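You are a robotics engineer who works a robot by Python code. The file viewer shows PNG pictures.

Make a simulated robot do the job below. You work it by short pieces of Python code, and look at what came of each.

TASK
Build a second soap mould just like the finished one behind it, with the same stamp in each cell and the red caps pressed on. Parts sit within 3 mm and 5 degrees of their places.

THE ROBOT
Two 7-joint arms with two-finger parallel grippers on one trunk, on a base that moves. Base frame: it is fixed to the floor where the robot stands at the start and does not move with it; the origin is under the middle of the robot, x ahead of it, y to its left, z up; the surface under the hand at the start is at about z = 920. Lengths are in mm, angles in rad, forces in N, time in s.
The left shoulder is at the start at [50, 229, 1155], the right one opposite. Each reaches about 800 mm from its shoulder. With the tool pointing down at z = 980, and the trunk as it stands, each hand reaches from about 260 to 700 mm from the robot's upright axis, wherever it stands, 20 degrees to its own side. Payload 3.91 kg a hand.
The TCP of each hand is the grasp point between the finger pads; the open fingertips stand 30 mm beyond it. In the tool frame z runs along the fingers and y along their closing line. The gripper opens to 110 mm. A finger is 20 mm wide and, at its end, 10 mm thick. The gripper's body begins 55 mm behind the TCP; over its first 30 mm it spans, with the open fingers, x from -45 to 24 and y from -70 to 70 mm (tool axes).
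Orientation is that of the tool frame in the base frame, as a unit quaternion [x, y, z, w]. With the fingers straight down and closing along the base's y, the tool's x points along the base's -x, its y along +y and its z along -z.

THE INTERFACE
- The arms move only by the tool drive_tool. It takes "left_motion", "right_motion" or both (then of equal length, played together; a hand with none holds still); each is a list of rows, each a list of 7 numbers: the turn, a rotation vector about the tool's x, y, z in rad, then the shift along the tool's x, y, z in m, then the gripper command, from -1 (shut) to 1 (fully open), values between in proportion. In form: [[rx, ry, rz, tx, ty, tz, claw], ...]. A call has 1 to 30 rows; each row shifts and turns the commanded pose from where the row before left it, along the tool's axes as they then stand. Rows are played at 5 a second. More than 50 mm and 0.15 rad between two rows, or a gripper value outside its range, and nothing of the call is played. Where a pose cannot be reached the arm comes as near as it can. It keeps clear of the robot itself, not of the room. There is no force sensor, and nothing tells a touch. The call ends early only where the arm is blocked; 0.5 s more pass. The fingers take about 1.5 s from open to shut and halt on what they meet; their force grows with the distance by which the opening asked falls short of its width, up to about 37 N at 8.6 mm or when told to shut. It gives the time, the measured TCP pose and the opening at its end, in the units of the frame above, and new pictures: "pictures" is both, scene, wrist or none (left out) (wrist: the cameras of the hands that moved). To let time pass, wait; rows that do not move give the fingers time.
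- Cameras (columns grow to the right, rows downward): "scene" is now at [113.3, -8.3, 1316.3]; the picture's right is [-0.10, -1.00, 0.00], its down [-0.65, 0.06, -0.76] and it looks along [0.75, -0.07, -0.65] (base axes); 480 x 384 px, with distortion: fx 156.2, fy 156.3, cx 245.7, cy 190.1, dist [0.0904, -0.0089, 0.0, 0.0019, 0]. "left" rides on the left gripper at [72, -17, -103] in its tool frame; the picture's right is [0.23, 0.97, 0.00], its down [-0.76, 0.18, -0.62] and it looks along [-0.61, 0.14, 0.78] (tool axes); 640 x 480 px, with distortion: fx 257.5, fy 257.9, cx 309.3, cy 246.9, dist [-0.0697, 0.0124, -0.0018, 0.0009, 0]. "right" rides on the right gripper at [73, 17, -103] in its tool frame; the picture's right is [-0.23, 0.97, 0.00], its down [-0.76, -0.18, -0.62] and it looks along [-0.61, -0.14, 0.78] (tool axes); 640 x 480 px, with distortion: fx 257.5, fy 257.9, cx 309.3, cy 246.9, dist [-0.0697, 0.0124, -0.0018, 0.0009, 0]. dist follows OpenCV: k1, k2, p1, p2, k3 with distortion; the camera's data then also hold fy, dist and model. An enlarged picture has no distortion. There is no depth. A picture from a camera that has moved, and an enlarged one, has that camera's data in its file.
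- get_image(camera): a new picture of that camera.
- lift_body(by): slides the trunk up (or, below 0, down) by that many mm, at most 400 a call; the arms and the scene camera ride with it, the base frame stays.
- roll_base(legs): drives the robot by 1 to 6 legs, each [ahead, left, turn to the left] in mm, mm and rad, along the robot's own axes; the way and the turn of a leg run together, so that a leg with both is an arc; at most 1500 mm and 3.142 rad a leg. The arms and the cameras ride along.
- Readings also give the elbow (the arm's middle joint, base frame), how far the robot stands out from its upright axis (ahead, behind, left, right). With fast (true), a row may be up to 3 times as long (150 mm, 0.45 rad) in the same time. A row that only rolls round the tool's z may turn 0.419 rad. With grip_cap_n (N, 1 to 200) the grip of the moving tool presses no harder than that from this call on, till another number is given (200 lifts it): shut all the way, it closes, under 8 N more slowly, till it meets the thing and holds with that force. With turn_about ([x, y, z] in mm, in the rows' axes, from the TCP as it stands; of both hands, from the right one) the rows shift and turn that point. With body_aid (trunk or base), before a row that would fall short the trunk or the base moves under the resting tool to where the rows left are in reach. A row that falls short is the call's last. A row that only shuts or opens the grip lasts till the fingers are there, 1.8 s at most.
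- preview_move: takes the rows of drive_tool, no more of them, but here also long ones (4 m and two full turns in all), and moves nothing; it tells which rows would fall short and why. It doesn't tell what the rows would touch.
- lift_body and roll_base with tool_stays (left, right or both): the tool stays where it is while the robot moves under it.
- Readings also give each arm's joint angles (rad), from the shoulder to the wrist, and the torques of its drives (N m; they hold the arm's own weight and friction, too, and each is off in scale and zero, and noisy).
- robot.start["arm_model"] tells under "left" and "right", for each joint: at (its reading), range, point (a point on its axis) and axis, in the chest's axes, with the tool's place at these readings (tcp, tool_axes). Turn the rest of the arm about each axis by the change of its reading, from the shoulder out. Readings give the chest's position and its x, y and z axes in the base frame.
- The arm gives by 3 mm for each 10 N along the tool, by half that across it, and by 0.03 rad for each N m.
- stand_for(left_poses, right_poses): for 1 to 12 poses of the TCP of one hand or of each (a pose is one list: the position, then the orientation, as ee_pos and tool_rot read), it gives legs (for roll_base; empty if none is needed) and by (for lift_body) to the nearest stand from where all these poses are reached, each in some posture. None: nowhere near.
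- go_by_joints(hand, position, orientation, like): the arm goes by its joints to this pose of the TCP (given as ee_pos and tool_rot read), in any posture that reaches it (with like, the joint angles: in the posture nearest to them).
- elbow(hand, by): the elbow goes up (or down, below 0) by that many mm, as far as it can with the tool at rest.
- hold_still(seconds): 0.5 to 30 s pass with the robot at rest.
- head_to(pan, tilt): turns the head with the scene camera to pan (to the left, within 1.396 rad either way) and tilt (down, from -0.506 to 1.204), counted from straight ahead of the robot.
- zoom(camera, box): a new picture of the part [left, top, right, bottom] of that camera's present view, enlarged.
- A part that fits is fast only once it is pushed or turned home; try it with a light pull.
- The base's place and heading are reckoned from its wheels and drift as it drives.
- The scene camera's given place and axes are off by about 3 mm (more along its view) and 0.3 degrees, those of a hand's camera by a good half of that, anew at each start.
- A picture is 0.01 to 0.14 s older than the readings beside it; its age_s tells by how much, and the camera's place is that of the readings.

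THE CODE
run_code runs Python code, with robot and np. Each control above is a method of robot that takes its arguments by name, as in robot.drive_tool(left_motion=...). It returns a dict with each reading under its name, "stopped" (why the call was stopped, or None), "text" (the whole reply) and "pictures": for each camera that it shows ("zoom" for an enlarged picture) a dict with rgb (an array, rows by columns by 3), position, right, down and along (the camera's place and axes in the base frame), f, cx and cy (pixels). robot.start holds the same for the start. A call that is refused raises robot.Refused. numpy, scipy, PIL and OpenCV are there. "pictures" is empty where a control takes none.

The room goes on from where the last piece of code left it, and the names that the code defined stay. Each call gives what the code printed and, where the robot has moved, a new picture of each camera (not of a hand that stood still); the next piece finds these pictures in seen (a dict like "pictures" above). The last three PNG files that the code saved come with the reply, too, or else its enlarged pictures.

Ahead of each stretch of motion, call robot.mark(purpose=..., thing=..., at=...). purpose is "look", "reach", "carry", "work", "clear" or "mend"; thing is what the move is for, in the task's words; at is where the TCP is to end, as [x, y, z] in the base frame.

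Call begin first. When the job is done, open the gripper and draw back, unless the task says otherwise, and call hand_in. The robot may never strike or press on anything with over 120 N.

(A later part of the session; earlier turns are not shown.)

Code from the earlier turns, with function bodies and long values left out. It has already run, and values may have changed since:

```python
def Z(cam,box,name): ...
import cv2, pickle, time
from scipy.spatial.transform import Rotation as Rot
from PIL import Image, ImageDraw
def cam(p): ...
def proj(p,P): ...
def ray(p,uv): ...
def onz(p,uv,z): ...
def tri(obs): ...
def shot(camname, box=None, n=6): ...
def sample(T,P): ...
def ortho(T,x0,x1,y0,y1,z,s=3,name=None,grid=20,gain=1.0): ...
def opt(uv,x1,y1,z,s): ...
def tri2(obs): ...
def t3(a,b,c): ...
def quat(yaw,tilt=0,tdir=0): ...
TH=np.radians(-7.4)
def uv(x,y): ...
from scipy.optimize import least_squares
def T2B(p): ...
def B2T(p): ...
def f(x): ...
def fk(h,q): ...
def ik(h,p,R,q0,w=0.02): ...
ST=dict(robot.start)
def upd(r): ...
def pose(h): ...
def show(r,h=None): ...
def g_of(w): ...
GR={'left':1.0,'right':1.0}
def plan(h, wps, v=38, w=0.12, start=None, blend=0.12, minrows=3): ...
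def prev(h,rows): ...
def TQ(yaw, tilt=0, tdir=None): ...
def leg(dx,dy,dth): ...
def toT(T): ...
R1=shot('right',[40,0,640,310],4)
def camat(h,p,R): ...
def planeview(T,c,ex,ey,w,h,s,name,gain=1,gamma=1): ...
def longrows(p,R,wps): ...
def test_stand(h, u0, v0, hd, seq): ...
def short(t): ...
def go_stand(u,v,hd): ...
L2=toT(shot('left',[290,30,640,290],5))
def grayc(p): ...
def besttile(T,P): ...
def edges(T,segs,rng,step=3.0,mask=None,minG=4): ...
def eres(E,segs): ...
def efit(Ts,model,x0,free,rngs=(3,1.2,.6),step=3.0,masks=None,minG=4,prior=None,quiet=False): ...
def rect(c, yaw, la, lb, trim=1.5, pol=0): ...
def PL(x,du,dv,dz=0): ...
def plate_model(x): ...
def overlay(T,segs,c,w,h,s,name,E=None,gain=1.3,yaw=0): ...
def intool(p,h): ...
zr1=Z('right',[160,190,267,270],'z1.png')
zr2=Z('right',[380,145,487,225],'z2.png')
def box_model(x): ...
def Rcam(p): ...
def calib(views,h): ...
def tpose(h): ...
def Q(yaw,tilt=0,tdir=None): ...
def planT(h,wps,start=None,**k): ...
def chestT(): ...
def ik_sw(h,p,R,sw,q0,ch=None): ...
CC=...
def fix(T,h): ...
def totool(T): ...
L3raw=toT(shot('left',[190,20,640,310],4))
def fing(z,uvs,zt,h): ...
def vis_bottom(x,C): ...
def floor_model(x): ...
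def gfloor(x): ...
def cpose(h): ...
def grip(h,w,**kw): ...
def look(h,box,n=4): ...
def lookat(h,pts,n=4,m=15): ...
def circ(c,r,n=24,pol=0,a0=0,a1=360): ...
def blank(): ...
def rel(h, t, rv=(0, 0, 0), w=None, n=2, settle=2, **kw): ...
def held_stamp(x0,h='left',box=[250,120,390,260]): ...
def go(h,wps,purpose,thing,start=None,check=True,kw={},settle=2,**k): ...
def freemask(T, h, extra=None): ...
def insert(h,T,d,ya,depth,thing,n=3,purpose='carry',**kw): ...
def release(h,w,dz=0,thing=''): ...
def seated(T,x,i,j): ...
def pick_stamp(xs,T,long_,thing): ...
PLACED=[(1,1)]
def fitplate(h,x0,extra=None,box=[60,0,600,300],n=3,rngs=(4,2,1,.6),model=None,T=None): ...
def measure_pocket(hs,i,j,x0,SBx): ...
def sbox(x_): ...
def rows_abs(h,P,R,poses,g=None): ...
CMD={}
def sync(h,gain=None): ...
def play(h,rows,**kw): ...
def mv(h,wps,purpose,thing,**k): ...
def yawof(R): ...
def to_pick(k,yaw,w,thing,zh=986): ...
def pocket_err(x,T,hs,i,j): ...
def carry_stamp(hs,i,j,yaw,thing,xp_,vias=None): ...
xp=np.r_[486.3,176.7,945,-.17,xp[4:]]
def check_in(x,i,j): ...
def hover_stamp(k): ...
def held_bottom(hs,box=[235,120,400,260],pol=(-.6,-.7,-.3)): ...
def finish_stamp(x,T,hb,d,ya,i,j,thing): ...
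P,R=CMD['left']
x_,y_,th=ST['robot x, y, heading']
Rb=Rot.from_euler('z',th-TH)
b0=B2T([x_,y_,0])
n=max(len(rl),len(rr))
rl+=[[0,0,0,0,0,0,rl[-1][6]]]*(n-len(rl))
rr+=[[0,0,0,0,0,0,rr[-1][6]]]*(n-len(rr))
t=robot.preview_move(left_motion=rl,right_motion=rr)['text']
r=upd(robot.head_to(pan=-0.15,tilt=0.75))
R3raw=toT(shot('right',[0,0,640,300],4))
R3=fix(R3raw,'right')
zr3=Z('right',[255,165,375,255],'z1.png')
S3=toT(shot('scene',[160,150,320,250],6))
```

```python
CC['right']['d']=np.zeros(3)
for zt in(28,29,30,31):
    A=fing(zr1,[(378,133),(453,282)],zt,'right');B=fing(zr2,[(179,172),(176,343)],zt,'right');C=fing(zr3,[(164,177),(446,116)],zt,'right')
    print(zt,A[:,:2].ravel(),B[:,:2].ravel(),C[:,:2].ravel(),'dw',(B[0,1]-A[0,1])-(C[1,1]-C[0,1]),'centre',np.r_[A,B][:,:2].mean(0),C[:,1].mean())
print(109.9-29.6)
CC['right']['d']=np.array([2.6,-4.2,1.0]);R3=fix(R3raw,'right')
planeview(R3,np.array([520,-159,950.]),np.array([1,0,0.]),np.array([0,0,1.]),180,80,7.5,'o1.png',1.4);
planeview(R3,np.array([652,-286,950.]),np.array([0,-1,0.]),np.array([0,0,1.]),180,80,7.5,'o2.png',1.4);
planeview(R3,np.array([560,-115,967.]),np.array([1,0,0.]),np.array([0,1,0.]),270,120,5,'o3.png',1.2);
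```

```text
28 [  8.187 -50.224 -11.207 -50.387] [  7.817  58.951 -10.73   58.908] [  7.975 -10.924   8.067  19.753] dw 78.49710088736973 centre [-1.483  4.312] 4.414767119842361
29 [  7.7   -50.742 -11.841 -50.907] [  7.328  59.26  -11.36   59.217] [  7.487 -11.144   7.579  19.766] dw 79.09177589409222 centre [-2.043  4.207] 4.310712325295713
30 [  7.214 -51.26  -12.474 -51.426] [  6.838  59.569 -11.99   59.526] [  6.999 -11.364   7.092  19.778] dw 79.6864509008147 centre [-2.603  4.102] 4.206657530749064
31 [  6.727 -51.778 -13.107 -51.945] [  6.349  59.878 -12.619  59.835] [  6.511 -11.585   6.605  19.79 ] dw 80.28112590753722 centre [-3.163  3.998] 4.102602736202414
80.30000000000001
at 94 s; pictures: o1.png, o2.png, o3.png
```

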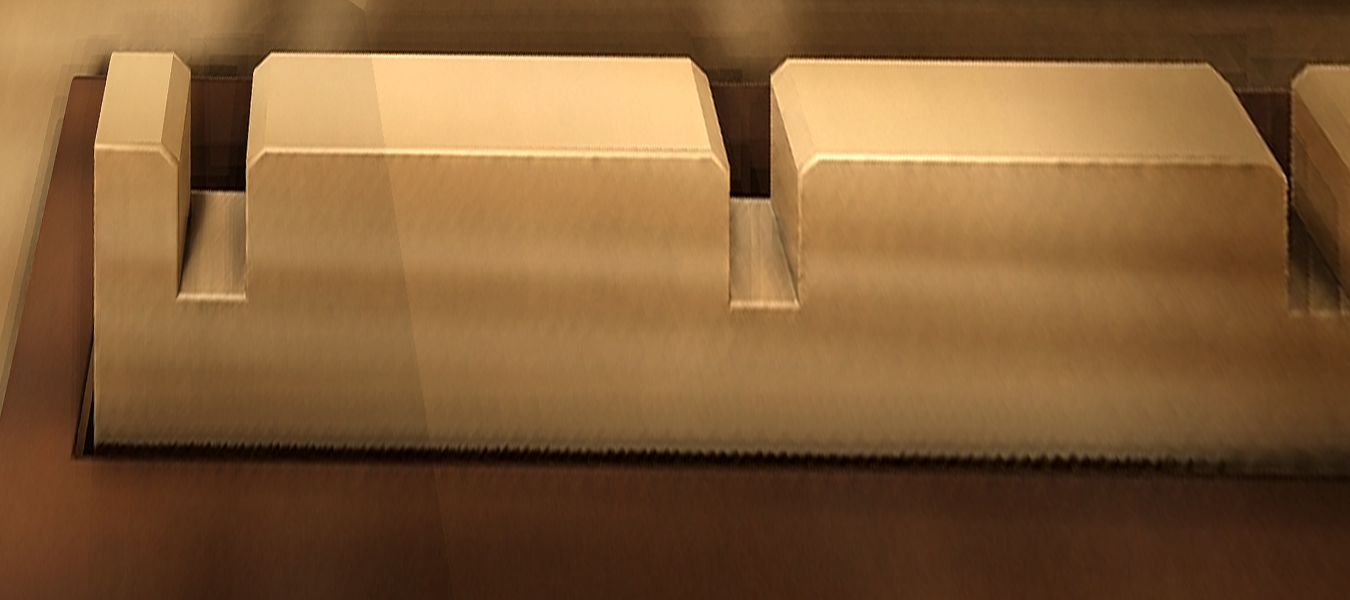

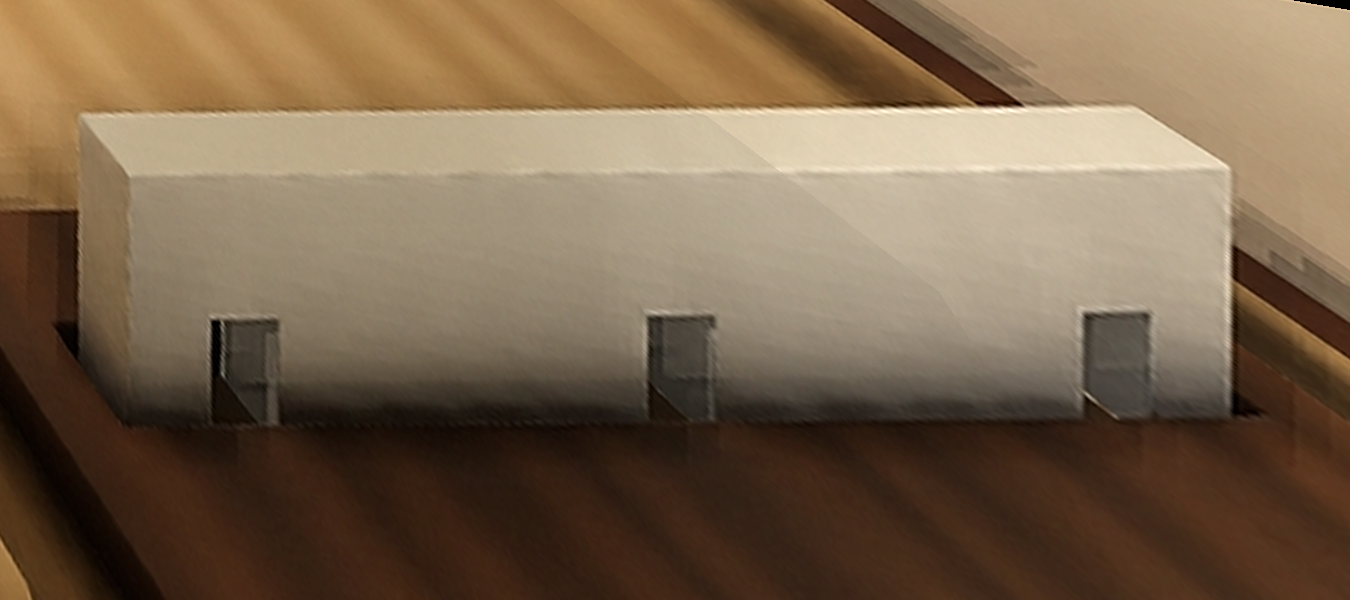

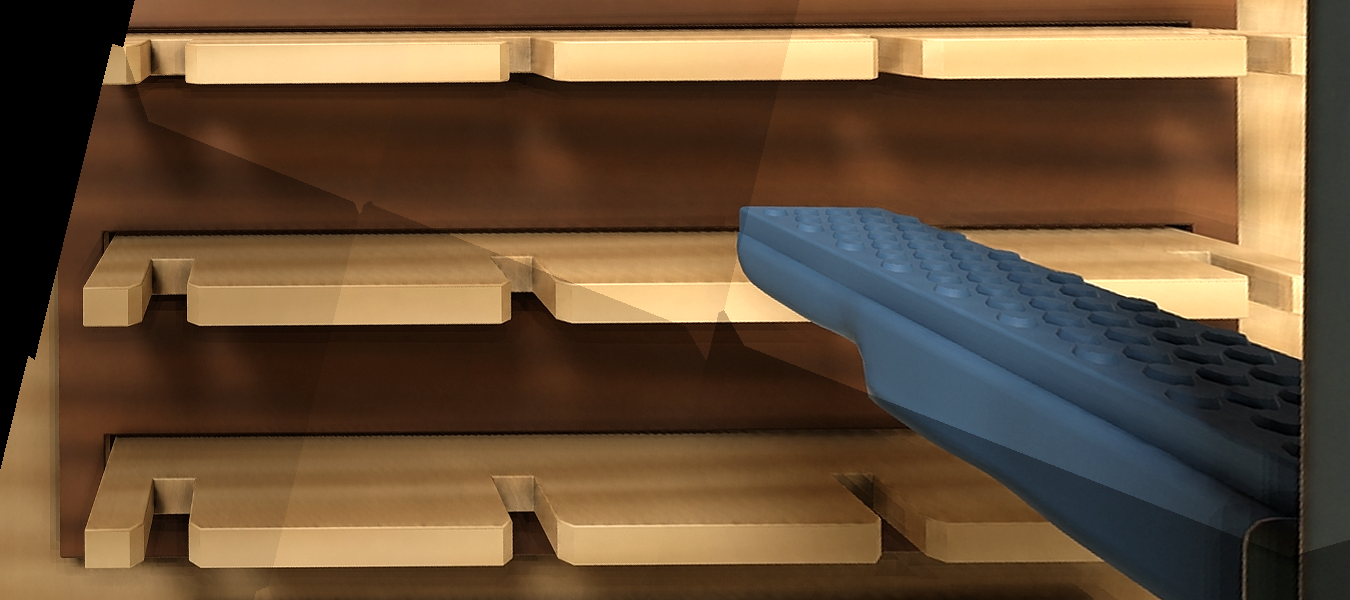

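```python
CC['right']['d']=np.array([3.15,-4.05,-1.2]);R3=fix(R3raw,'right')
def frame(x): return np.array(x[:3],float),Rot.from_euler('z',x[3],degrees=True)*Rot.from_rotvec(np.radians([x[4],x[5],0]))
def place(S,x):
    c,R=frame(x);M=R.as_matrix()
    return [(M@s_[0]+c,M@s_[1]+c,M@s_[2])+tuple(s_[3:]) for s_ in S]
def A3(*a): return np.array(a,float)
WL,WH=126.7,46.0
def wood_local(C,bottom=False,ends=True):
    # C: camera in the strip's frame
    S=[];sd=1 if C[1]>0 else -1
    for a,b in((-102,-46),(-28,28),(46,102)):
        for y in(-4,4): S.append((A3(a,y,0),A3(b,y,0),A3(0,y,0)))
    side=abs(C[1])>30
    for c in(-111,-37,37,111):
        if side:
            for e in(-4.6,4.6): S.append((A3(c+e,4*sd,-4),A3(c+e,4*sd,-18),A3(e,0,0)))
        e=4.6*np.sign(C[0]-c);tn=abs(C[0]-c-e)/C[2]
        if .03<tn<.9: S.append((A3(c+e,-3,-2),A3(c+e,3,-2),A3(e,0,0)))
        elif tn>1.1: S.append((A3(c+e*6.6/4.6,-3,0),A3(c+e*6.6/4.6,3,0),A3(e,0,0)))
    if ends:
        for e in(-1,1):
            S.append((A3(e*WL,-3,0),A3(e*WL,3,0),A3(e,0,0)))
            if side: S.append((A3(e*WL,4*sd,-3),A3(e*WL,4*sd,-WH+(3 if bottom else 9)),A3(e,0,0)))
    if bottom and abs(C[1])>8: S.append((A3(-WL+4,4*sd,-WH),A3(WL-4,4*sd,-WH),A3(0,0,-1)))
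    return S
def local_cam(T,x):
    c,R=frame(x);return R.inv().apply(T[0]['position']-c)
def mfit(Ts,loc,x0,free,rngs=(2,1,.6),masks=None,step=3.0,minG=4,prior=None,wts=None,quiet=False):
    # several cameras, each with its own list of visible edges
    x=np.array(x0,float);free=list(free);Ls=[loc(local_cam(T,x)) for T in Ts]
    for rng in rngs:
        Es=[edges(T,place(L,x),rng,step,masks[k] if masks else None,minG) for k,(T,L) in enumerate(zip(Ts,Ls))]
        def f(y):
            z=x.copy();z[free]=y
            return np.concatenate([eres(E,place(L,z))*(wts[k] if wts else 1) for k,(E,L) in enumerate(zip(Es,Ls)) if E]+[(y-np.array(x0,float)[free])*(.02 if prior is None else np.array(prior))])
        s_=least_squares(f,x[free],loss='cauchy',f_scale=max(rng/5,.12));x[free]=s_.x
    if not quiet: print('fit',x,[(len(E),round(float(np.median(abs(eres(E,place(L,x))))),3)) for E,L in zip(Es,Ls) if E])
    return x,Es,[place(L,x) for L in Ls]
WOOD=[];mk=freemask(R3,'right')
for v in(-66.3,-114.3,-162.3):
    xw,Es,Ss=mfit([R3],wood_local,[569,v,968,.2,0,0],[0,1,2,3],rngs=(2,1,.6),masks=[mk]);WOOD.append(xw)
overlay(R3,sum([place(wood_local(local_cam(R3,w_)),w_) for w_ in WOOD],[]),[565,-115,968],270,120,5,'o1.png',gain=1.1,yaw=90)
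CL,CH=75.7,40.0
def white_local(C,bottom=False):
    S=[];sd=1 if C[1]>0 else -1
    for y in(-4,4): S.append((A3(-CL+3,y,0),A3(CL-3,y,0),A3(0,y,0)))
    side=abs(C[1])>30
    for e in(-1,1):
        S.append((A3(e*CL,-3,0),A3(e*CL,3,0),A3(e,0,0)))
        if side: S.append((A3(e*CL,4*sd,-3),A3(e*CL,4*sd,-CH+(3 if bottom else 9)),A3(e,0,0)))
    if side:
        for c in(-60,0,60):
            S.append((A3(c-3.5,4*sd,-20),A3(c+3.5,4*sd,-20),A3(0,0,1)))
            for e in(-4.6,4.6): S.append((A3(c+e,4*sd,-22),A3(c+e,4*sd,-CH+(4 if bottom else 9)),A3(e,0,0)))
    if bottom and abs(C[1])>8:
        for a,b in((-52,-8),(8,52)): S.append((A3(a,4*sd,-CH),A3(b,4*sd,-CH),A3(0,0,-1)))
    return S
WHITE=[]
for u in(479.7,539.7,599.5,659.5):
    xw,Es,Ss=mfit([R3],white_local,[u,-292.3,963,90.2,0,0],[0,1,2,3],rngs=(2,1,.6),masks=[mk]);WHITE.append(xw)
overlay(R3,sum([place(white_local(local_cam(R3,w_)),w_) for w_ in WHITE],[]),[565,-280,963],220,220,4,'o2.png',gain=1.1)
```

```text
fit [ 542.52   -62.756 1011.568    0.387    0.       0.   ] [(82, 0.008)]
fit [ 568.017 -114.976  969.946    0.396    0.       0.   ] [(84, 0.029)]
fit [ 568.383 -162.823  970.548    0.402    0.       0.   ] [(108, 0.025)]
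fit [ 479.412 -294.71   962.743   90.407    0.       0.   ] [(71, 0.004)]
fit [ 539.761 -294.079  963.527   90.35     0.       0.   ] [(135, 0.039)]
fit [ 599.911 -293.396  963.879   90.324    0.       0.   ] [(132, 0.044)]
fit [ 658.87  -291.286  965.638   90.477    0.       0.   ] [(49, 0.057)]
at 94 s; pictures: o1.png, o2.png
```

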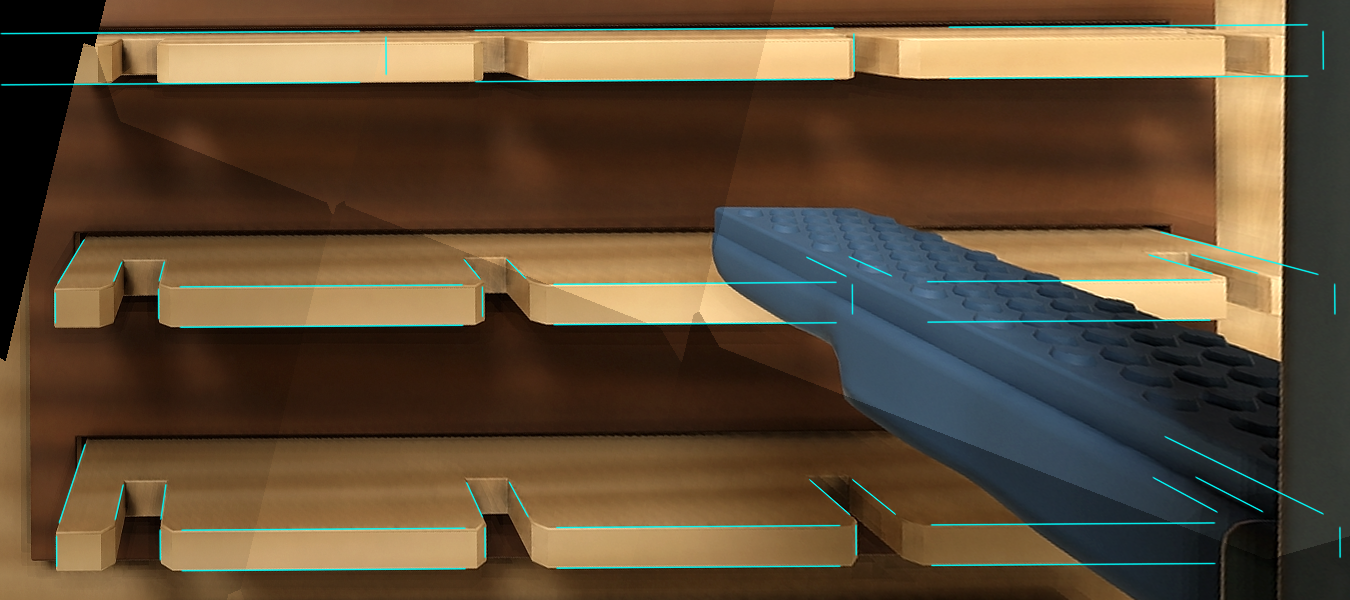

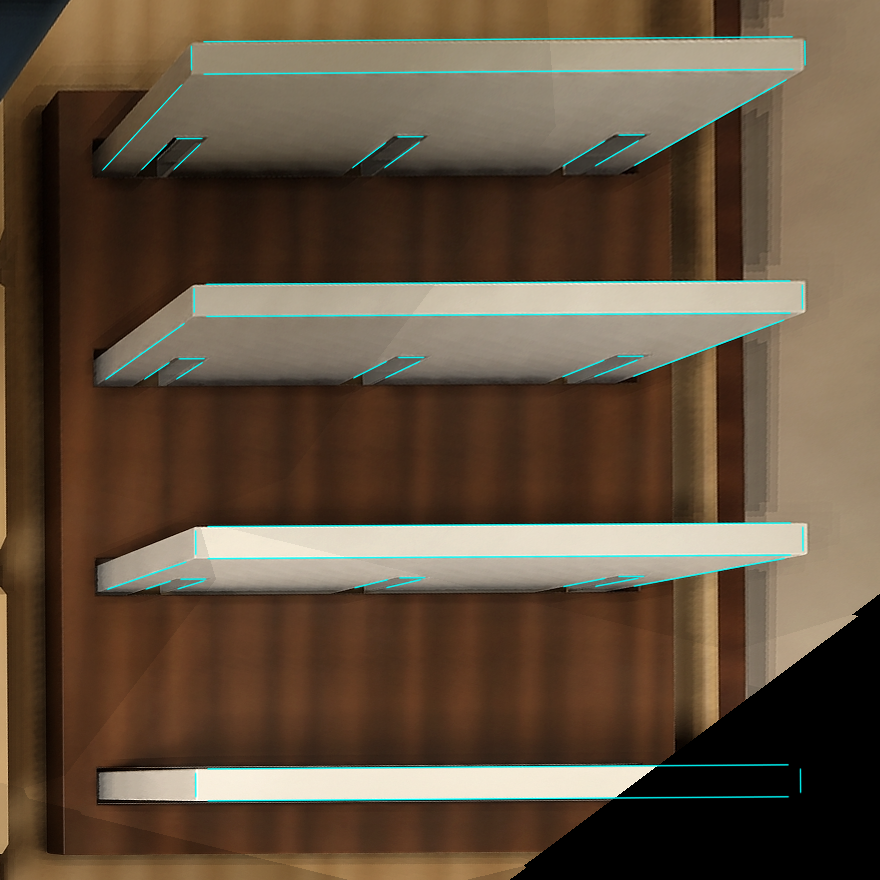

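```python
WOOD[0]=np.array([567.7,-66.7,970.2,.39,0,0])
def pin_edges(C,c,z0,z1,r=4.0):
    d=np.array([C[0]-c[0],C[1]-c[1],0.]);L=np.linalg.norm(d);d/=L;n=np.array([-d[1],d[0],0]);k=r/L;S=[]
    for s_ in(1,-1):
        o=r*(s_*n*np.sqrt(1-k*k)+d*k);S.append((A3(c[0],c[1],z0)+o,A3(c[0],c[1],z1)+o,s_*n))
    return S
def ext_model(C):
    def m(x):
        S=[s_[:3] for s_ in rect([0,0,0],0,x[6],x[7],trim=4)]
        for a in(-1,1):
            for b in(-1,1): S+=pin_edges(C,(a*x[8],b*x[9]),8,55,x[10])
        return place(S,x)
    return m
R1f=fix(toT(R1),'right');L2f=fix(L2,'left')
for T_,x0 in((R1f,[481,170.6,946,-1.27]),(L2f,[486,175,945.6,-.15])):
    xx,_=efit(T_,plate_model,np.r_[x0,xp[4:]],[0,1,2,3],rngs=(2,.8,.6));x6=np.r_[xx[:4],0,0,176,330,60,147,4]
    efit(T_,ext_model(local_cam(T_,x6)),x6,[6,7,8,9,10],rngs=(2.5,1,.6))
pickle.dump((L2,L3raw,R3raw,S3),open('c1.pkl','wb'))
ortho(S3,370,600,-20,360,946,3.2,'o1.png',20,1.4);
L4=look('left',[0,60,220,290],5);ortho(L4,380,600,150,370,946,4,'o2.png',20,1.4);
```

```text
fit [480.536 170.812 945.864  -1.271  45.9    59.9     9.25  255.5    60.     74.   ] n 803 med|r| 0.049 inl 1.00
fit [480.536 170.812 945.864  -1.271   0.      0.    175.451 330.205  60.004 147.157   3.905] n 326 med|r| 0.048 inl 0.96
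fit [486.003 174.936 945.64   -0.154  45.9    59.9     9.25  255.5    60.     74.   ] n 754 med|r| 0.039 inl 1.00
fit [486.003 174.936 945.64   -0.154   0.      0.    175.777 330.154  59.965 147.045   3.984] n 298 med|r| 0.031 inl 0.98
at 94 s; pictures: o1.png, o2.png
```

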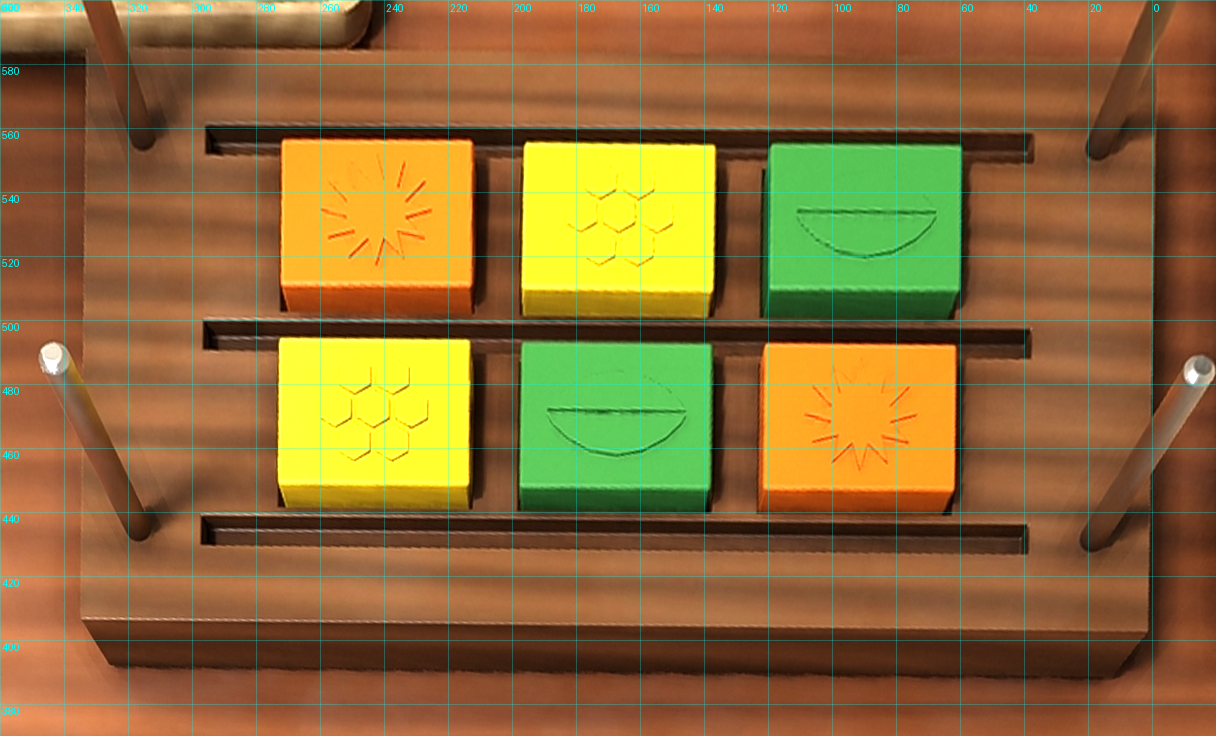

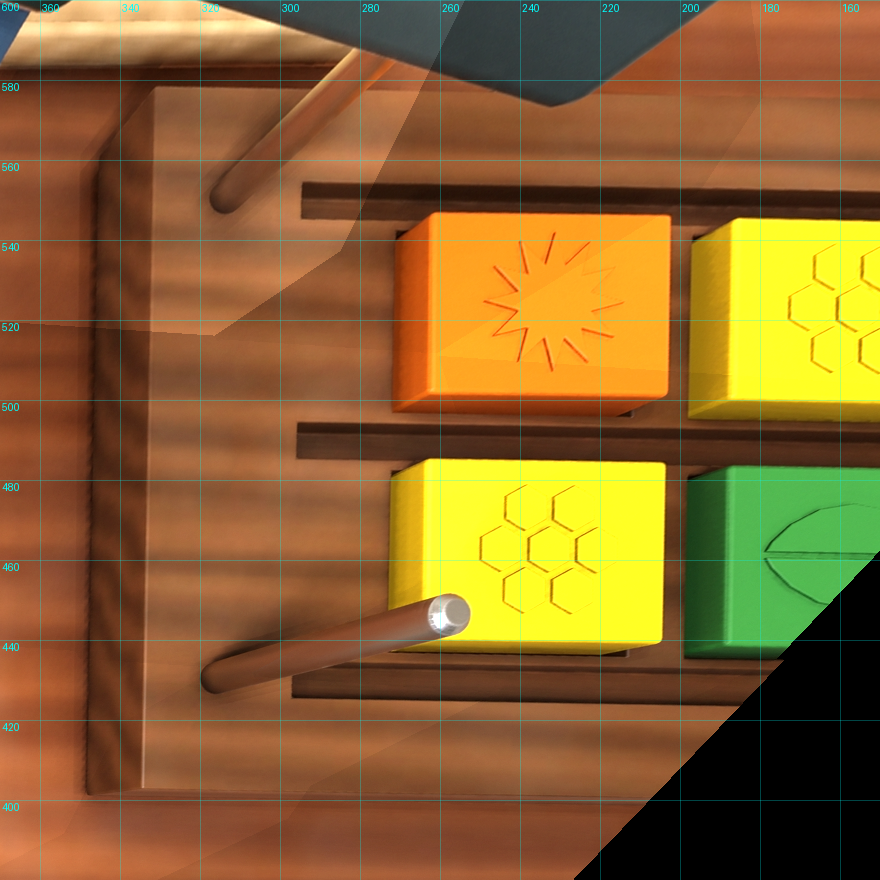

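```python
def mkmask(C,groups):
    # groups: list of (origin,Rot,[(lo,hi),...])
    G=[(o,R.inv().as_matrix(),np.array([b[0] for b in B],float),np.array([b[1] for b in B],float)) for o,R,B in groups if B]
    def m(P):
        for o,M,lo,hi in G:
            c=M@(C-o);d=M@(P-C);d[abs(d)<1e-9]=1e-9;t0=(lo-c)/d;t1=(hi-c)/d
            a=np.minimum(t0,t1).max(1);b=np.maximum(t0,t1).min(1)
            if np.any((a<b)&(a<.998)&(b>0)): return False
        return True
    return m
def gboxes(w): return [((-12,w/2-.5,-60),(12,w/2+12,31.5)),((-12,-w/2-12,-60),(12,-w/2+.5,31.5)),((-13,w/2,-60),(13,w/2+19,10)),((-13,-w/2-19,-60),(13,-w/2,10)),((-45,-73,-90),(26,73,-51))]
PB=[((30*i-23.5,74*j-30.5,0),(30*i+23.5,74*j+30.5,9.6)) for i in(-1,1) for j in(-1,0,1)]
PINB=[((a*60-5,b*147-5,0),(a*60+5,b*147+5,66)) for a in(-1,1) for b in(-1,1)]
INPL=[];FILLED=set()
def plate_local(C):
    S=[s_[:3] for s_ in rect([0,0,0],0,175.8,330.1,trim=4)]
    for i in(-1,0,1):
        R_=rect([60*i,0,0],0,9.25,255.5,trim=1.5,pol=1)
        S+=[] if i in FILLED else R_
    for a in(-1,1):
        for b in(-1,1): S+=pin_edges(C,(a*60,b*147),6,36,3.95)
    return S
def toframe(T,x):
    c,R=frame(x);Ri=R.inv();out=[]
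    for p in T:
        q=dict(p);q['position']=Ri.apply(p['position']-c)
        for k in('right','down','along'):q[k]=Ri.apply(p[k])
        if 'P' in p:q['P']=Ri.apply(p['P']-c);q['R']=Ri*p['R']
        out.append(q)
    return out
def register(T,x0,hand=None,held=None,rngs=(3,1.5,.6),tiltprior=3,quiet=False):
    c,R=frame(x0);groups=[(c,R,PB+INPL)]
    if hand is not None: groups.append((hand[0],hand[1],gboxes(hand[2])+(held or [])))
    x,Es,Ss=mfit([T],plate_local,x0,range(6),rngs=rngs,masks=[mkmask(T[0]['position'],groups)],prior=[.02,.02,.02,.02,tiltprior,tiltprior],quiet=quiet,step=2.5)
    return x,Es[0],Ss[0]
XS,E,S_=register(S3,[494.5,167.5,949,-.7,0,0],rngs=(5,3,1.5,.8,.6),tiltprior=.1)
overlay(S3,S_,XS[:3],380,230,3,'o1.png',E)
XL,E,S_=register(L4,[488.5,168.5,946,-1.1,0,0],rngs=(4,2,1,.6),tiltprior=1,hand=(L4[0]['P'],L4[0]['R'],36))
overlay(L4,S_,XL[:3]+[0,90,0],220,220,3.5,'o2.png',E)
XR,E,S_=register(R3,[488.5,168.5,946,-1.1,0,0],rngs=(4,2,1,.6),tiltprior=1,hand=(R3[0]['P'],R3[0]['R'],30))
overlay(R3,S_,XR[:3]+[40,-70,0],240,150,3.5,'o3.png',E)
```

```text
fit [489.867 167.443 950.557  -0.685  -0.061  -0.345] [(614, 0.05)]
fit [487.93  167.593 945.69   -1.069  -0.177  -0.061] [(292, 0.028)]
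fit [487.783 168.321 946.534  -1.121   0.013   0.861] [(267, 0.016)]
at 94 s; pictures: o1.png, o2.png, o3.png
```

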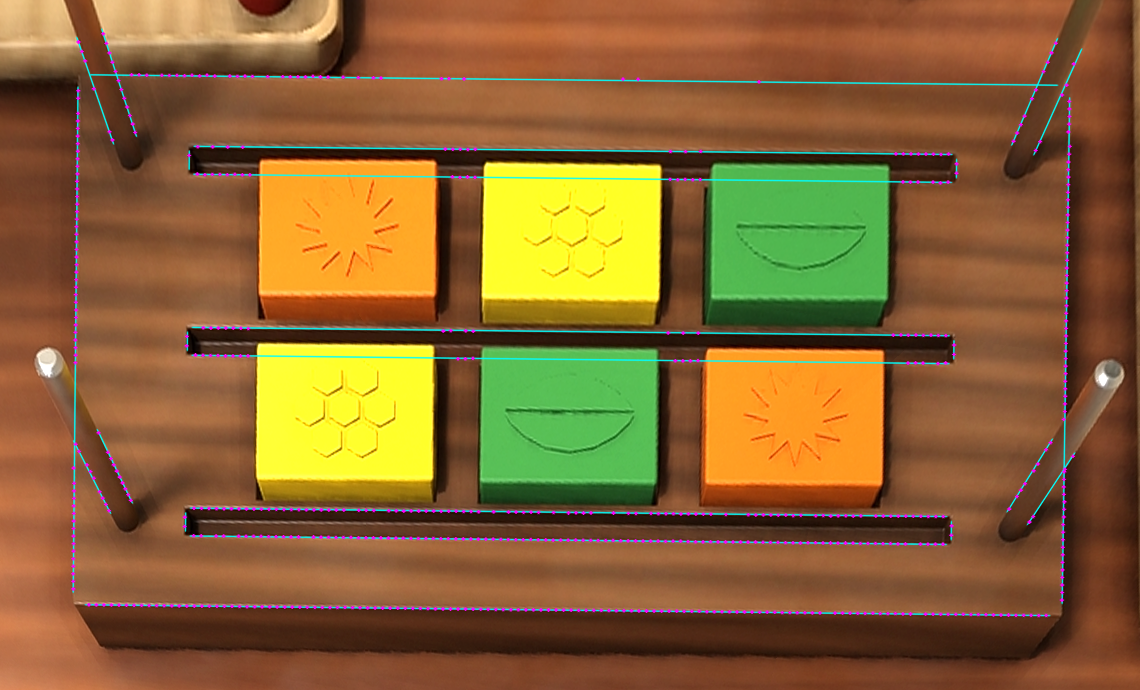

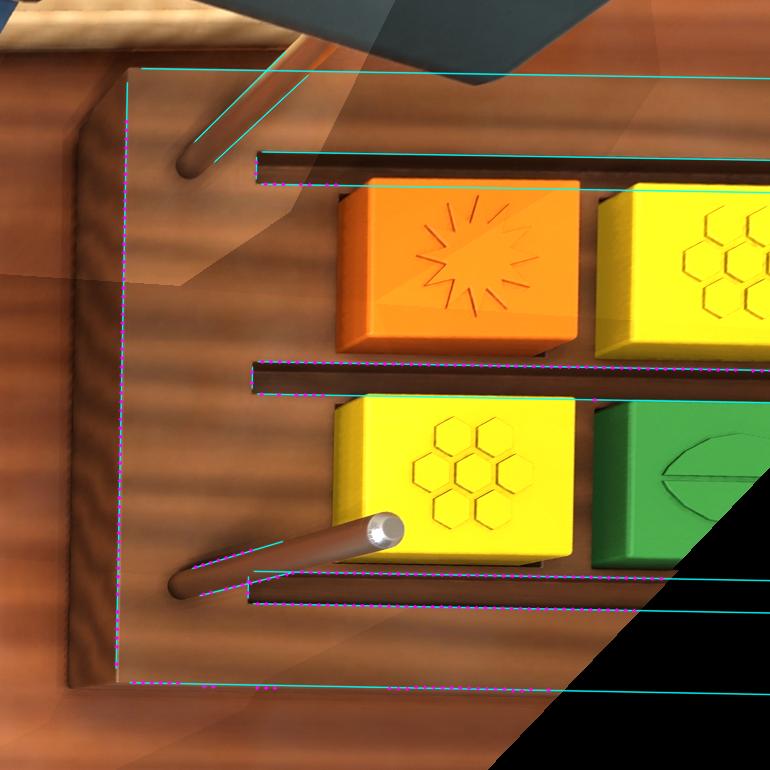

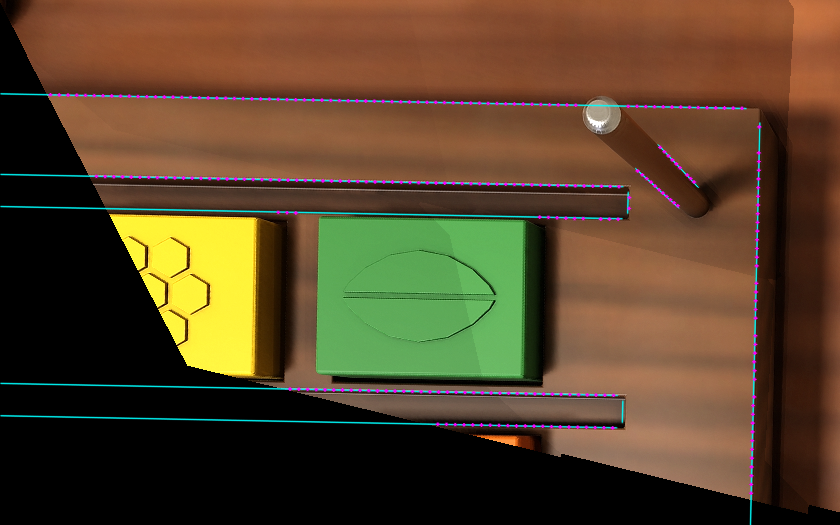

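```python
Sm=toframe(toT(shot('scene',[205,95,290,185],6)),XS);Rp=toframe(R3,XR)
for k,(T_,nm) in enumerate(((Sm,'o1.png'),(Rp,'o2.png'))):
    planeview(T_,np.array([142,-50,80.]),np.array([0,-1,0.]),np.array([0,0,1.]),260,230,3,nm,1.2)
print(Sm[0]['position'],Rp[0]['position'])
Sh=toT(shot('scene',[280,60,365,175],6));P,R=cpose('right')
cS,RS=frame(XS);cR,RR=frame(XR);Pp=RR.inv().apply(P-cR);Sh=toframe(Sh,XS)
planeview(Sh,Pp+[-24,0,80],(RR.inv()*R).apply([0,-1,0]),np.array([0,0,1.]),220,260,3,'o3.png',1.6);
```

```text
[-319.938   15.005  363.491] [  -9.221 -220.127  219.914]
at 94 s; pictures: o1.png, o2.png, o3.png
```

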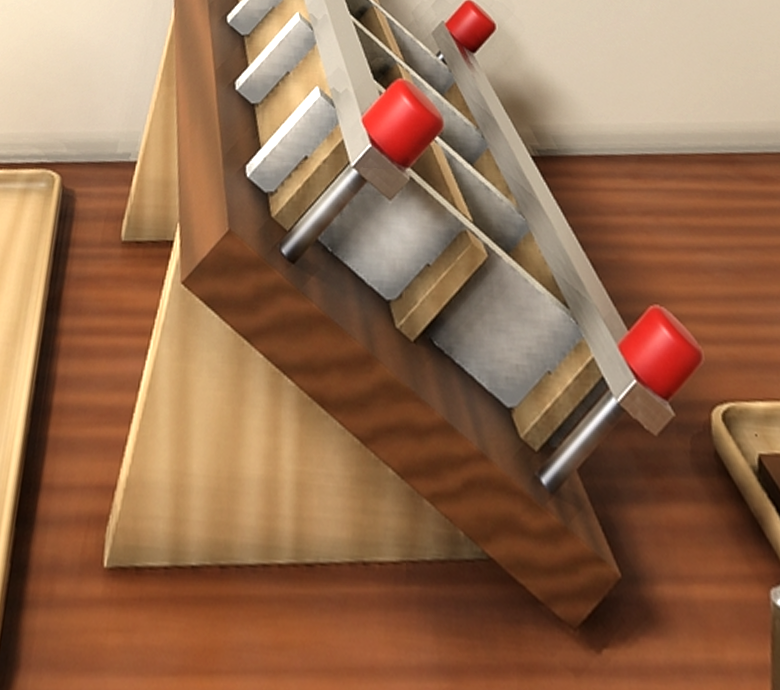

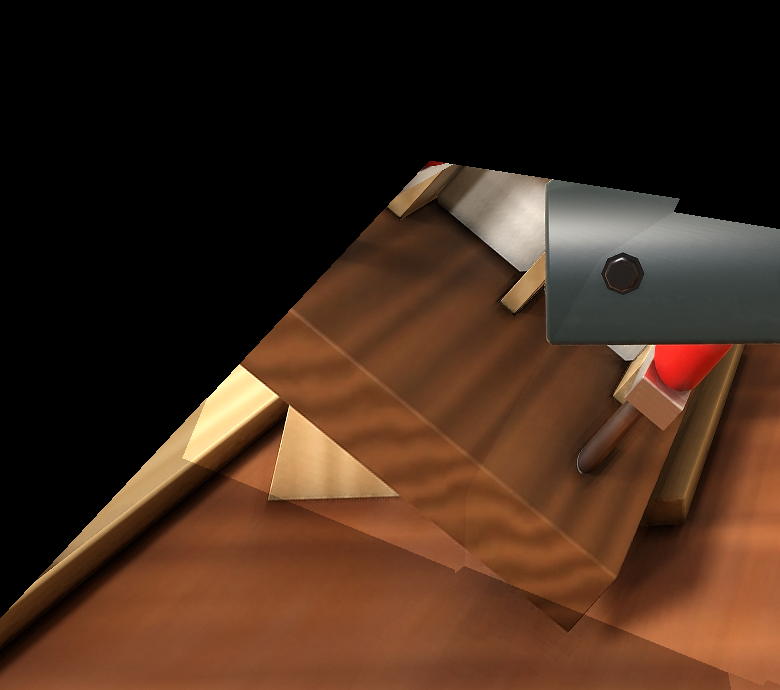

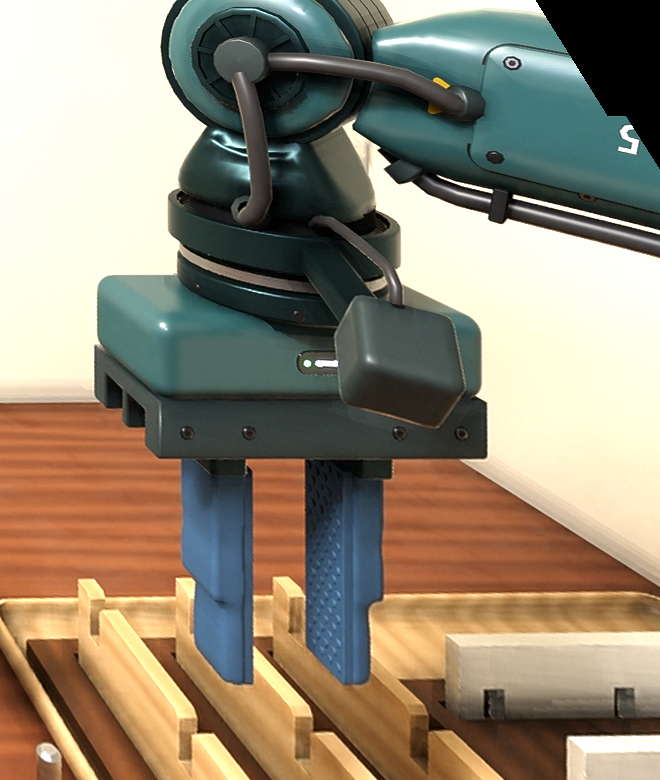

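```python
XP=np.array([487.9,168,946,-1.1,0,0])
def strip_in_tool(h,zt,y0,n=5,x0=0,slot=True):
    # top face of a wooden strip between the fingers, tool frame; the height zt is given
    T=totool(look(h,[250,0,350,290],n));C=T[0]['position']
    def m(x):
        S=[]
        for a,b in((46,84),(12,28)):
            S.append((A3(a,-4,0),A3(b,-4,0),A3(0,-1,0),-1))
        S.append((A3(-28,-4,0),A3(10,-4,0),A3(0,-1,0),-1))
        return place(S,x)
    x,E=efit(T,m,[x0,y0,zt,0,0,0],[1,3],rngs=(3,1,.5),masks=[mkmask(C,[(np.zeros(3),Rot.identity(),gboxes(ST[h+'_width']))])])
    if slot:
        x,E2=efit(T,lambda x:place([(A3(41.6,-3,2),A3(41.6,3,2),A3(-1,0,0),-1)],x),x,[0],rngs=(3,1,.5),step=1.5);E=E+E2
    overlay(T,m(x)+place([(A3(41.6,-3,2),A3(41.6,3,2),A3(-1,0,0))],x),[25,0,zt],150,60,7,'o1.png',E,gain=1.1,yaw=90)
    return x
xw=WOOD[0];sync('right',1)
mv('right',[([565,xw[1],1015],Q(.39),28),([xw[0],xw[1],xw[2]+4],Q(.39),26)],'reach','wooden long strip',v=30)
hw=strip_in_tool('right',cpose('right')[0][2]-xw[2],0)
```

```text
t 95.3 rows 7 err [-0.902  1.659 -1.   ] w 26.5 elbow [ 328. -246. 1171.] q [ 1.65  0.83 -1.66  1.55 -1.51  1.55 -2.44] chest z 1154.1
   sync diff [-0.618  1.516 -0.872] [0.009 0.361 0.302]
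fit [0.    0.037 3.255 0.374 0.    0.   ] n 28 med|r| 0.017 inl 1.00
fit [0.28  0.037 3.255 0.374 0.    0.   ] n 4 med|r| 0.002 inl 1.00
at 95 s; pictures: scene, right, o1.png
```

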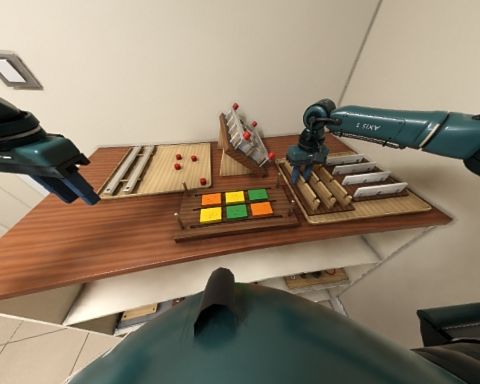

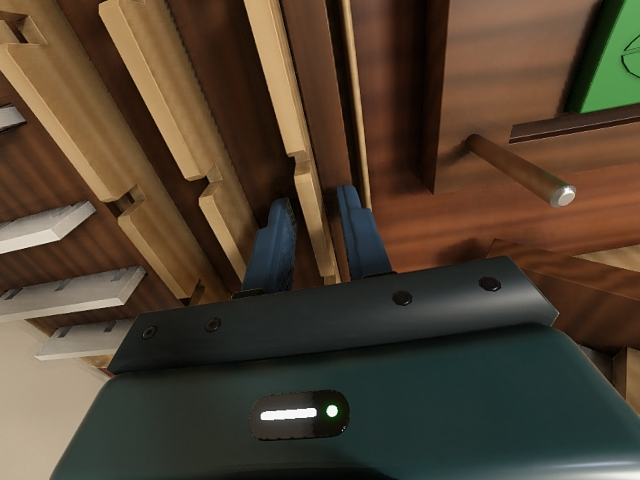

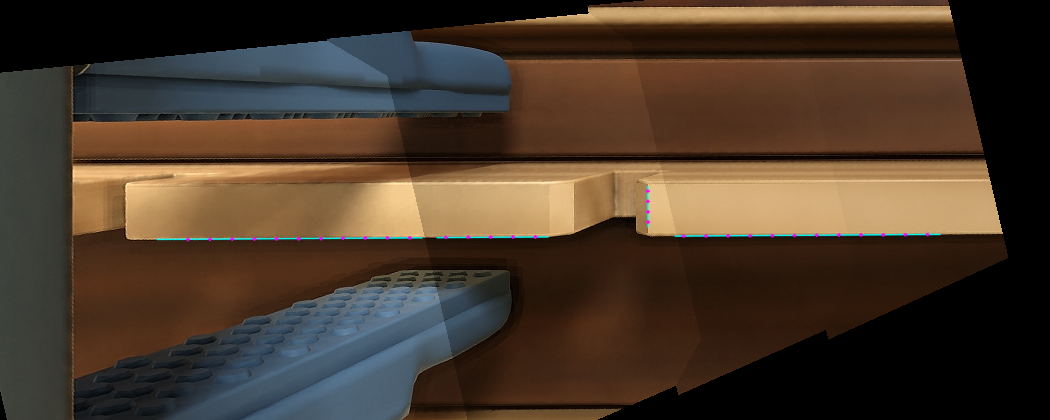

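```python
def strip_in_tool(h,zt,y0,n=5,x0=-1,slot=True,name='o1.png'):
    T=totool(look(h,[250,0,350,290],n));C=T[0]['position']
    def m(x):
        S=[(A3(a,-4,0),A3(b,-4,0),A3(0,-1,0),-1) for a,b in((46,84),(-28,28))]
        return place(S,x)
    ms=lambda x:place([(A3(41.6,-3,2),A3(41.6,3,2),A3(-1,0,0),[-.6,-.6,-.5]),(A3(-32.4,-3,2),A3(-32.4,3,2),A3(-1,0,0),[-.6,-.6,-.5])],x)
    x,E=efit(T,m,[x0,y0,zt,0,0,0],[1,3],rngs=(3,1,.5),masks=[mkmask(C,[(np.zeros(3),Rot.identity(),gboxes(ST[h+'_width']))])])
    if slot:
        x,E2=efit(T,ms,x,[0],rngs=(1.5,.7),step=1.5);E=E+E2
    if name: overlay(T,m(x)+ms(x),[25,0,zt],150,50,6,name,E,gain=1.1,yaw=90)
    return x
def PP(u,v,z=0): return np.array(XP[:3])+Rot.from_euler('z',XP[3],degrees=True).apply([u,v,z])
robot.mark(purpose='reach',thing='wooden long strip',at=T2B(CMD['right'][0]).tolist())
grip('right',0)
def carry_wood(i,hw,vias):
    P,R=CMD['right'];y1=XP[3]-90;tg=PP(60*i,0,46+5+hw[2])-Q(y1).apply([hw[0],0,0])
    mv('right',[(P+[0,0,45],R,None)]+vias+[(tg+[0,0,35],Q(y1),None),(tg,Q(y1),None)],'carry','wooden long strip',v=34,w=.11)
hw[0]=-1.2
if 5<ST['right_width']<9:
    carry_wood(1,hw,[([550,-62,1082],Q(-12),None),([522,20,1084],Q(-60),None),([535,135,1078],Q(-88),None)])
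```

```text
grip 7.4 None t 96.1
t 100.9 rows 22 err [-0.173 -1.716 -1.055] w 7.3 elbow [ 402.  -95. 1210.] q [ 1.76  0.28 -1.73  1.44 -1.37  1.49 -0.42] chest z 1154.1
   sync diff [-1.101 -1.263 -1.082] [0.036 0.1   0.169]
at 101 s; pictures: scene, right
```

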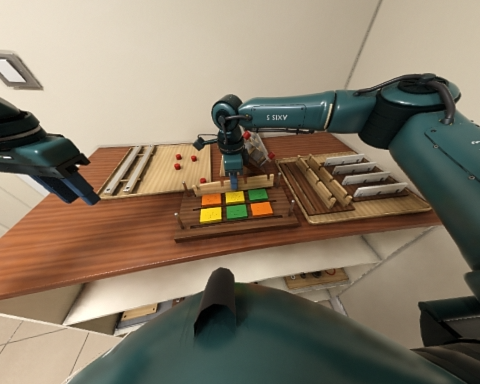

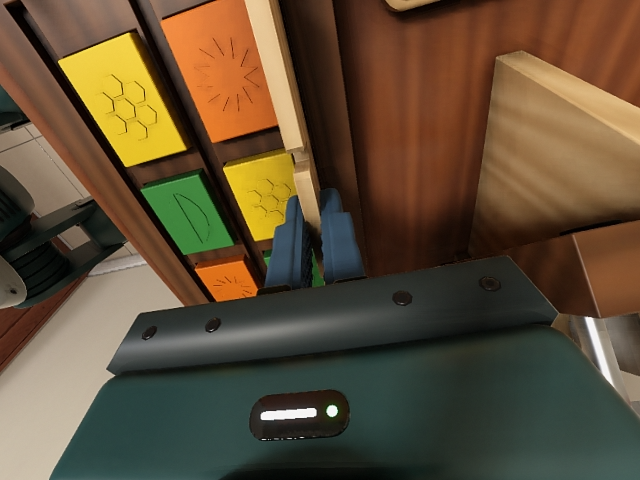

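```python
def views(h,held,boxS=[165,165,310,245],boxL=[0,70,210,280],boxH=[20,0,460,290],useL=True,quiet=True):
    global XS,XL
    H=look(h,boxH,4);w=ST[h+'_width'];hand=(H[0]['P'],H[0]['R'],w)
    xh,E,_=register(H,XP,hand=hand,held=held,rngs=(4,2,1,.6),quiet=quiet);nh=len(E)
    Hp=toframe(H,xh);P,R=Hp[0]['P'],Hp[0]['R'];out=[Hp]
    def hand_in(X):
        c,Rx=frame(X);return (Rx.apply(P)+c,Rx*R,w)
    S=toT(shot('scene',boxS,6));XS,E,_=register(S,XS,hand=hand_in(XS),held=held,rngs=(3,1.5,.8,.6),tiltprior=10,quiet=quiet);out.append(toframe(S,XS));ns=len(E);nl=0
    if useL:
        L=look('left',boxL,5);XL,E,_=register(L,XL,hand=hand_in(XL),held=held,rngs=(3,1.5,.6),tiltprior=10,quiet=quiet);out.append(toframe(L,XL));nl=len(E)
    print('reg hand',xh,nh,'head',XS[:4],ns,'left',XL[:4],nl)
    mk=[mkmask(T[0]['position'],[(np.zeros(3),Rot.identity(),PB+PINB+INPL),(P,R,gboxes(w))]) for T in out]
    return out,mk,P,R
HW=[((-129,-5.5,1),(129,5.5,52))]
V,mk,P,R=views('right',HW)
c0=P+R.apply([hw[0],0,hw[2]]);print('by hand',c0,yawof(R),R.apply([0,0,1]))
xs,Es,Ss=mfit(V,lambda C:wood_local(C,True),np.r_[c0,yawof(R)+180,0,0],range(6),rngs=(2,1,.6),masks=mk,prior=[.02,.02,.02,.02,.5,.02])
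def sideview(T,segs,E,c,ex,w,h,s,name,gain=1.4):
    c=np.array(c,float);ex=np.array(ex,float);ey=A3(0,0,1);n=np.cross(ex,ey);C=T[0]['position']
    im=np.ascontiguousarray(np.clip(planeview(T,c,ex,ey,w,h,s,None)*gain,0,255).astype(np.uint8))
    def pp(P):
        Q_=C+(P-C)*((c-C)@n)/((P-C)@n)-c;return (int(round((Q_@ex+w/2)*s*16)),int(round((h/2-Q_@ey)*s*16)))
    for sg in segs: cv2.line(im,pp(sg[0]),pp(sg[1]),(0,255,255),1,cv2.LINE_AA,4)
    for e in (E or []): cv2.circle(im,pp(e[2]),20,(255,0,255),-1,cv2.LINE_AA,4)
    Image.fromarray(im).save(name)
sideview(V[1],Ss[1],Es[1],[56,0,25],[0,-1,0],290,90,4.5,'o1.png')
overlay(V[2],Ss[2],[60,100,0],110,80,8,'o2.png',Es[2])
overlay(V[0],Ss[0],[60,20,0],190,70,6,'o3.png',Es[0])
```

```text
reg hand [486.101 169.827 945.858  -1.129   0.091   0.085] 232 head [489.918 167.544 950.41   -0.649] 600 left [487.939 167.853 945.479  -1.045] 314
by hand [59.743 -2.53  50.125] -89.8571936299122 [-0.001 -0.002 -1.   ]
fit [59.45  -1.686 48.803 89.898 -0.058  1.569] [(76, 0.067), (64, 0.204), (54, 0.164)]
at 101 s; pictures: o1.png, o2.png, o3.png
```

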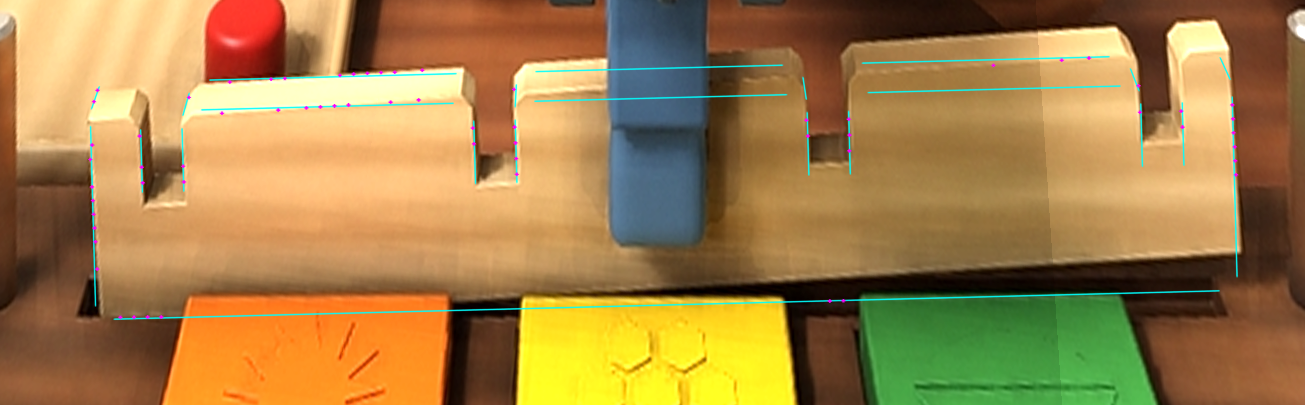

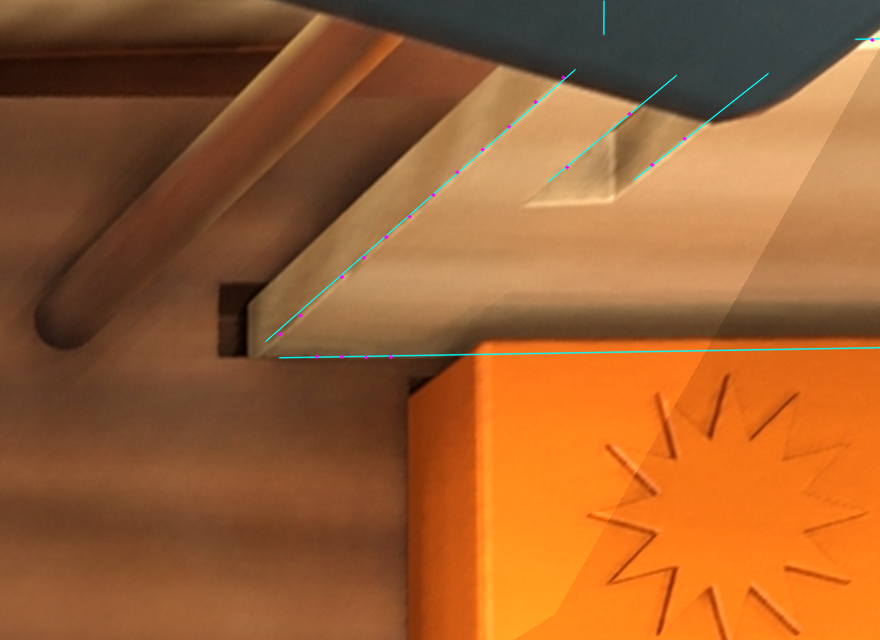

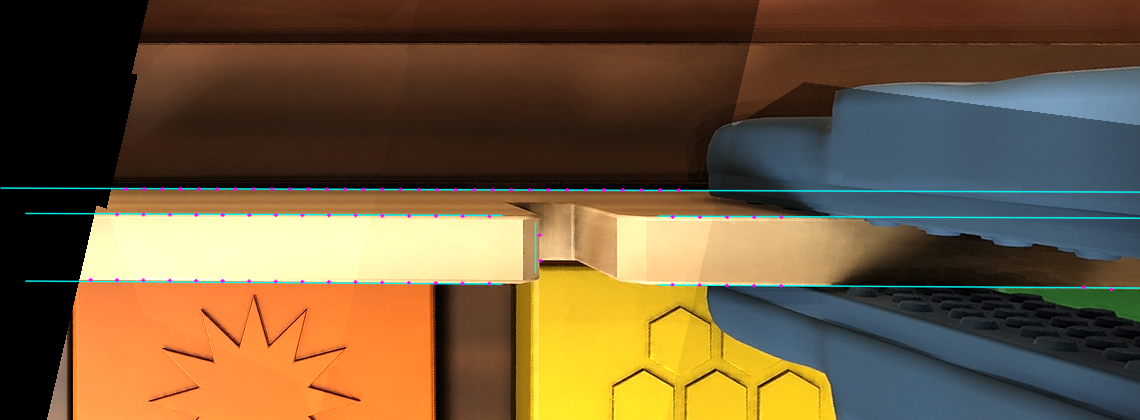

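```python
x0=xs.copy();x0[5]=3.4;x0[2]=51
xs,Es,Ss=mfit(V,lambda C:wood_local(C,False),x0,range(6),rngs=(2,1,.6),masks=mk,prior=[.02,.02,.02,.02,.5,.02])
c,Rs=frame(xs);print('in tool',R.inv().apply(c-P),np.degrees((R.inv()*Rs*Rot.from_euler('x',np.pi)).as_rotvec()))
for e in(1,-1): print('bottom end',c+Rs.apply([e*WL,0,-WH]))
sideview(V[1],Ss[1],Es[1],[56,0,25],[0,-1,0],290,90,4.5,'o1.png')
sideview(V[2],[],None,[55.7,110,15],[0,-1,0],60,50,14,'o2.png',1.7)
sideview(V[1],[],None,[55.7,-110,25],[0,-1,0],60,50,10,'o3.png',1.7)
```

```text
fit [59.535 -1.112 51.501 89.992 -0.691  3.679] [(42, 0.106), (105, 0.076), (63, 0.061)]
in tool [ 0.216 -0.205  1.877] [-0.717 -3.582  0.152]
bottom end [ 60.156 122.375  -2.531]
bottom end [  60.022 -130.503   13.729]
at 101 s; pictures: o1.png, o2.png, o3.png
```

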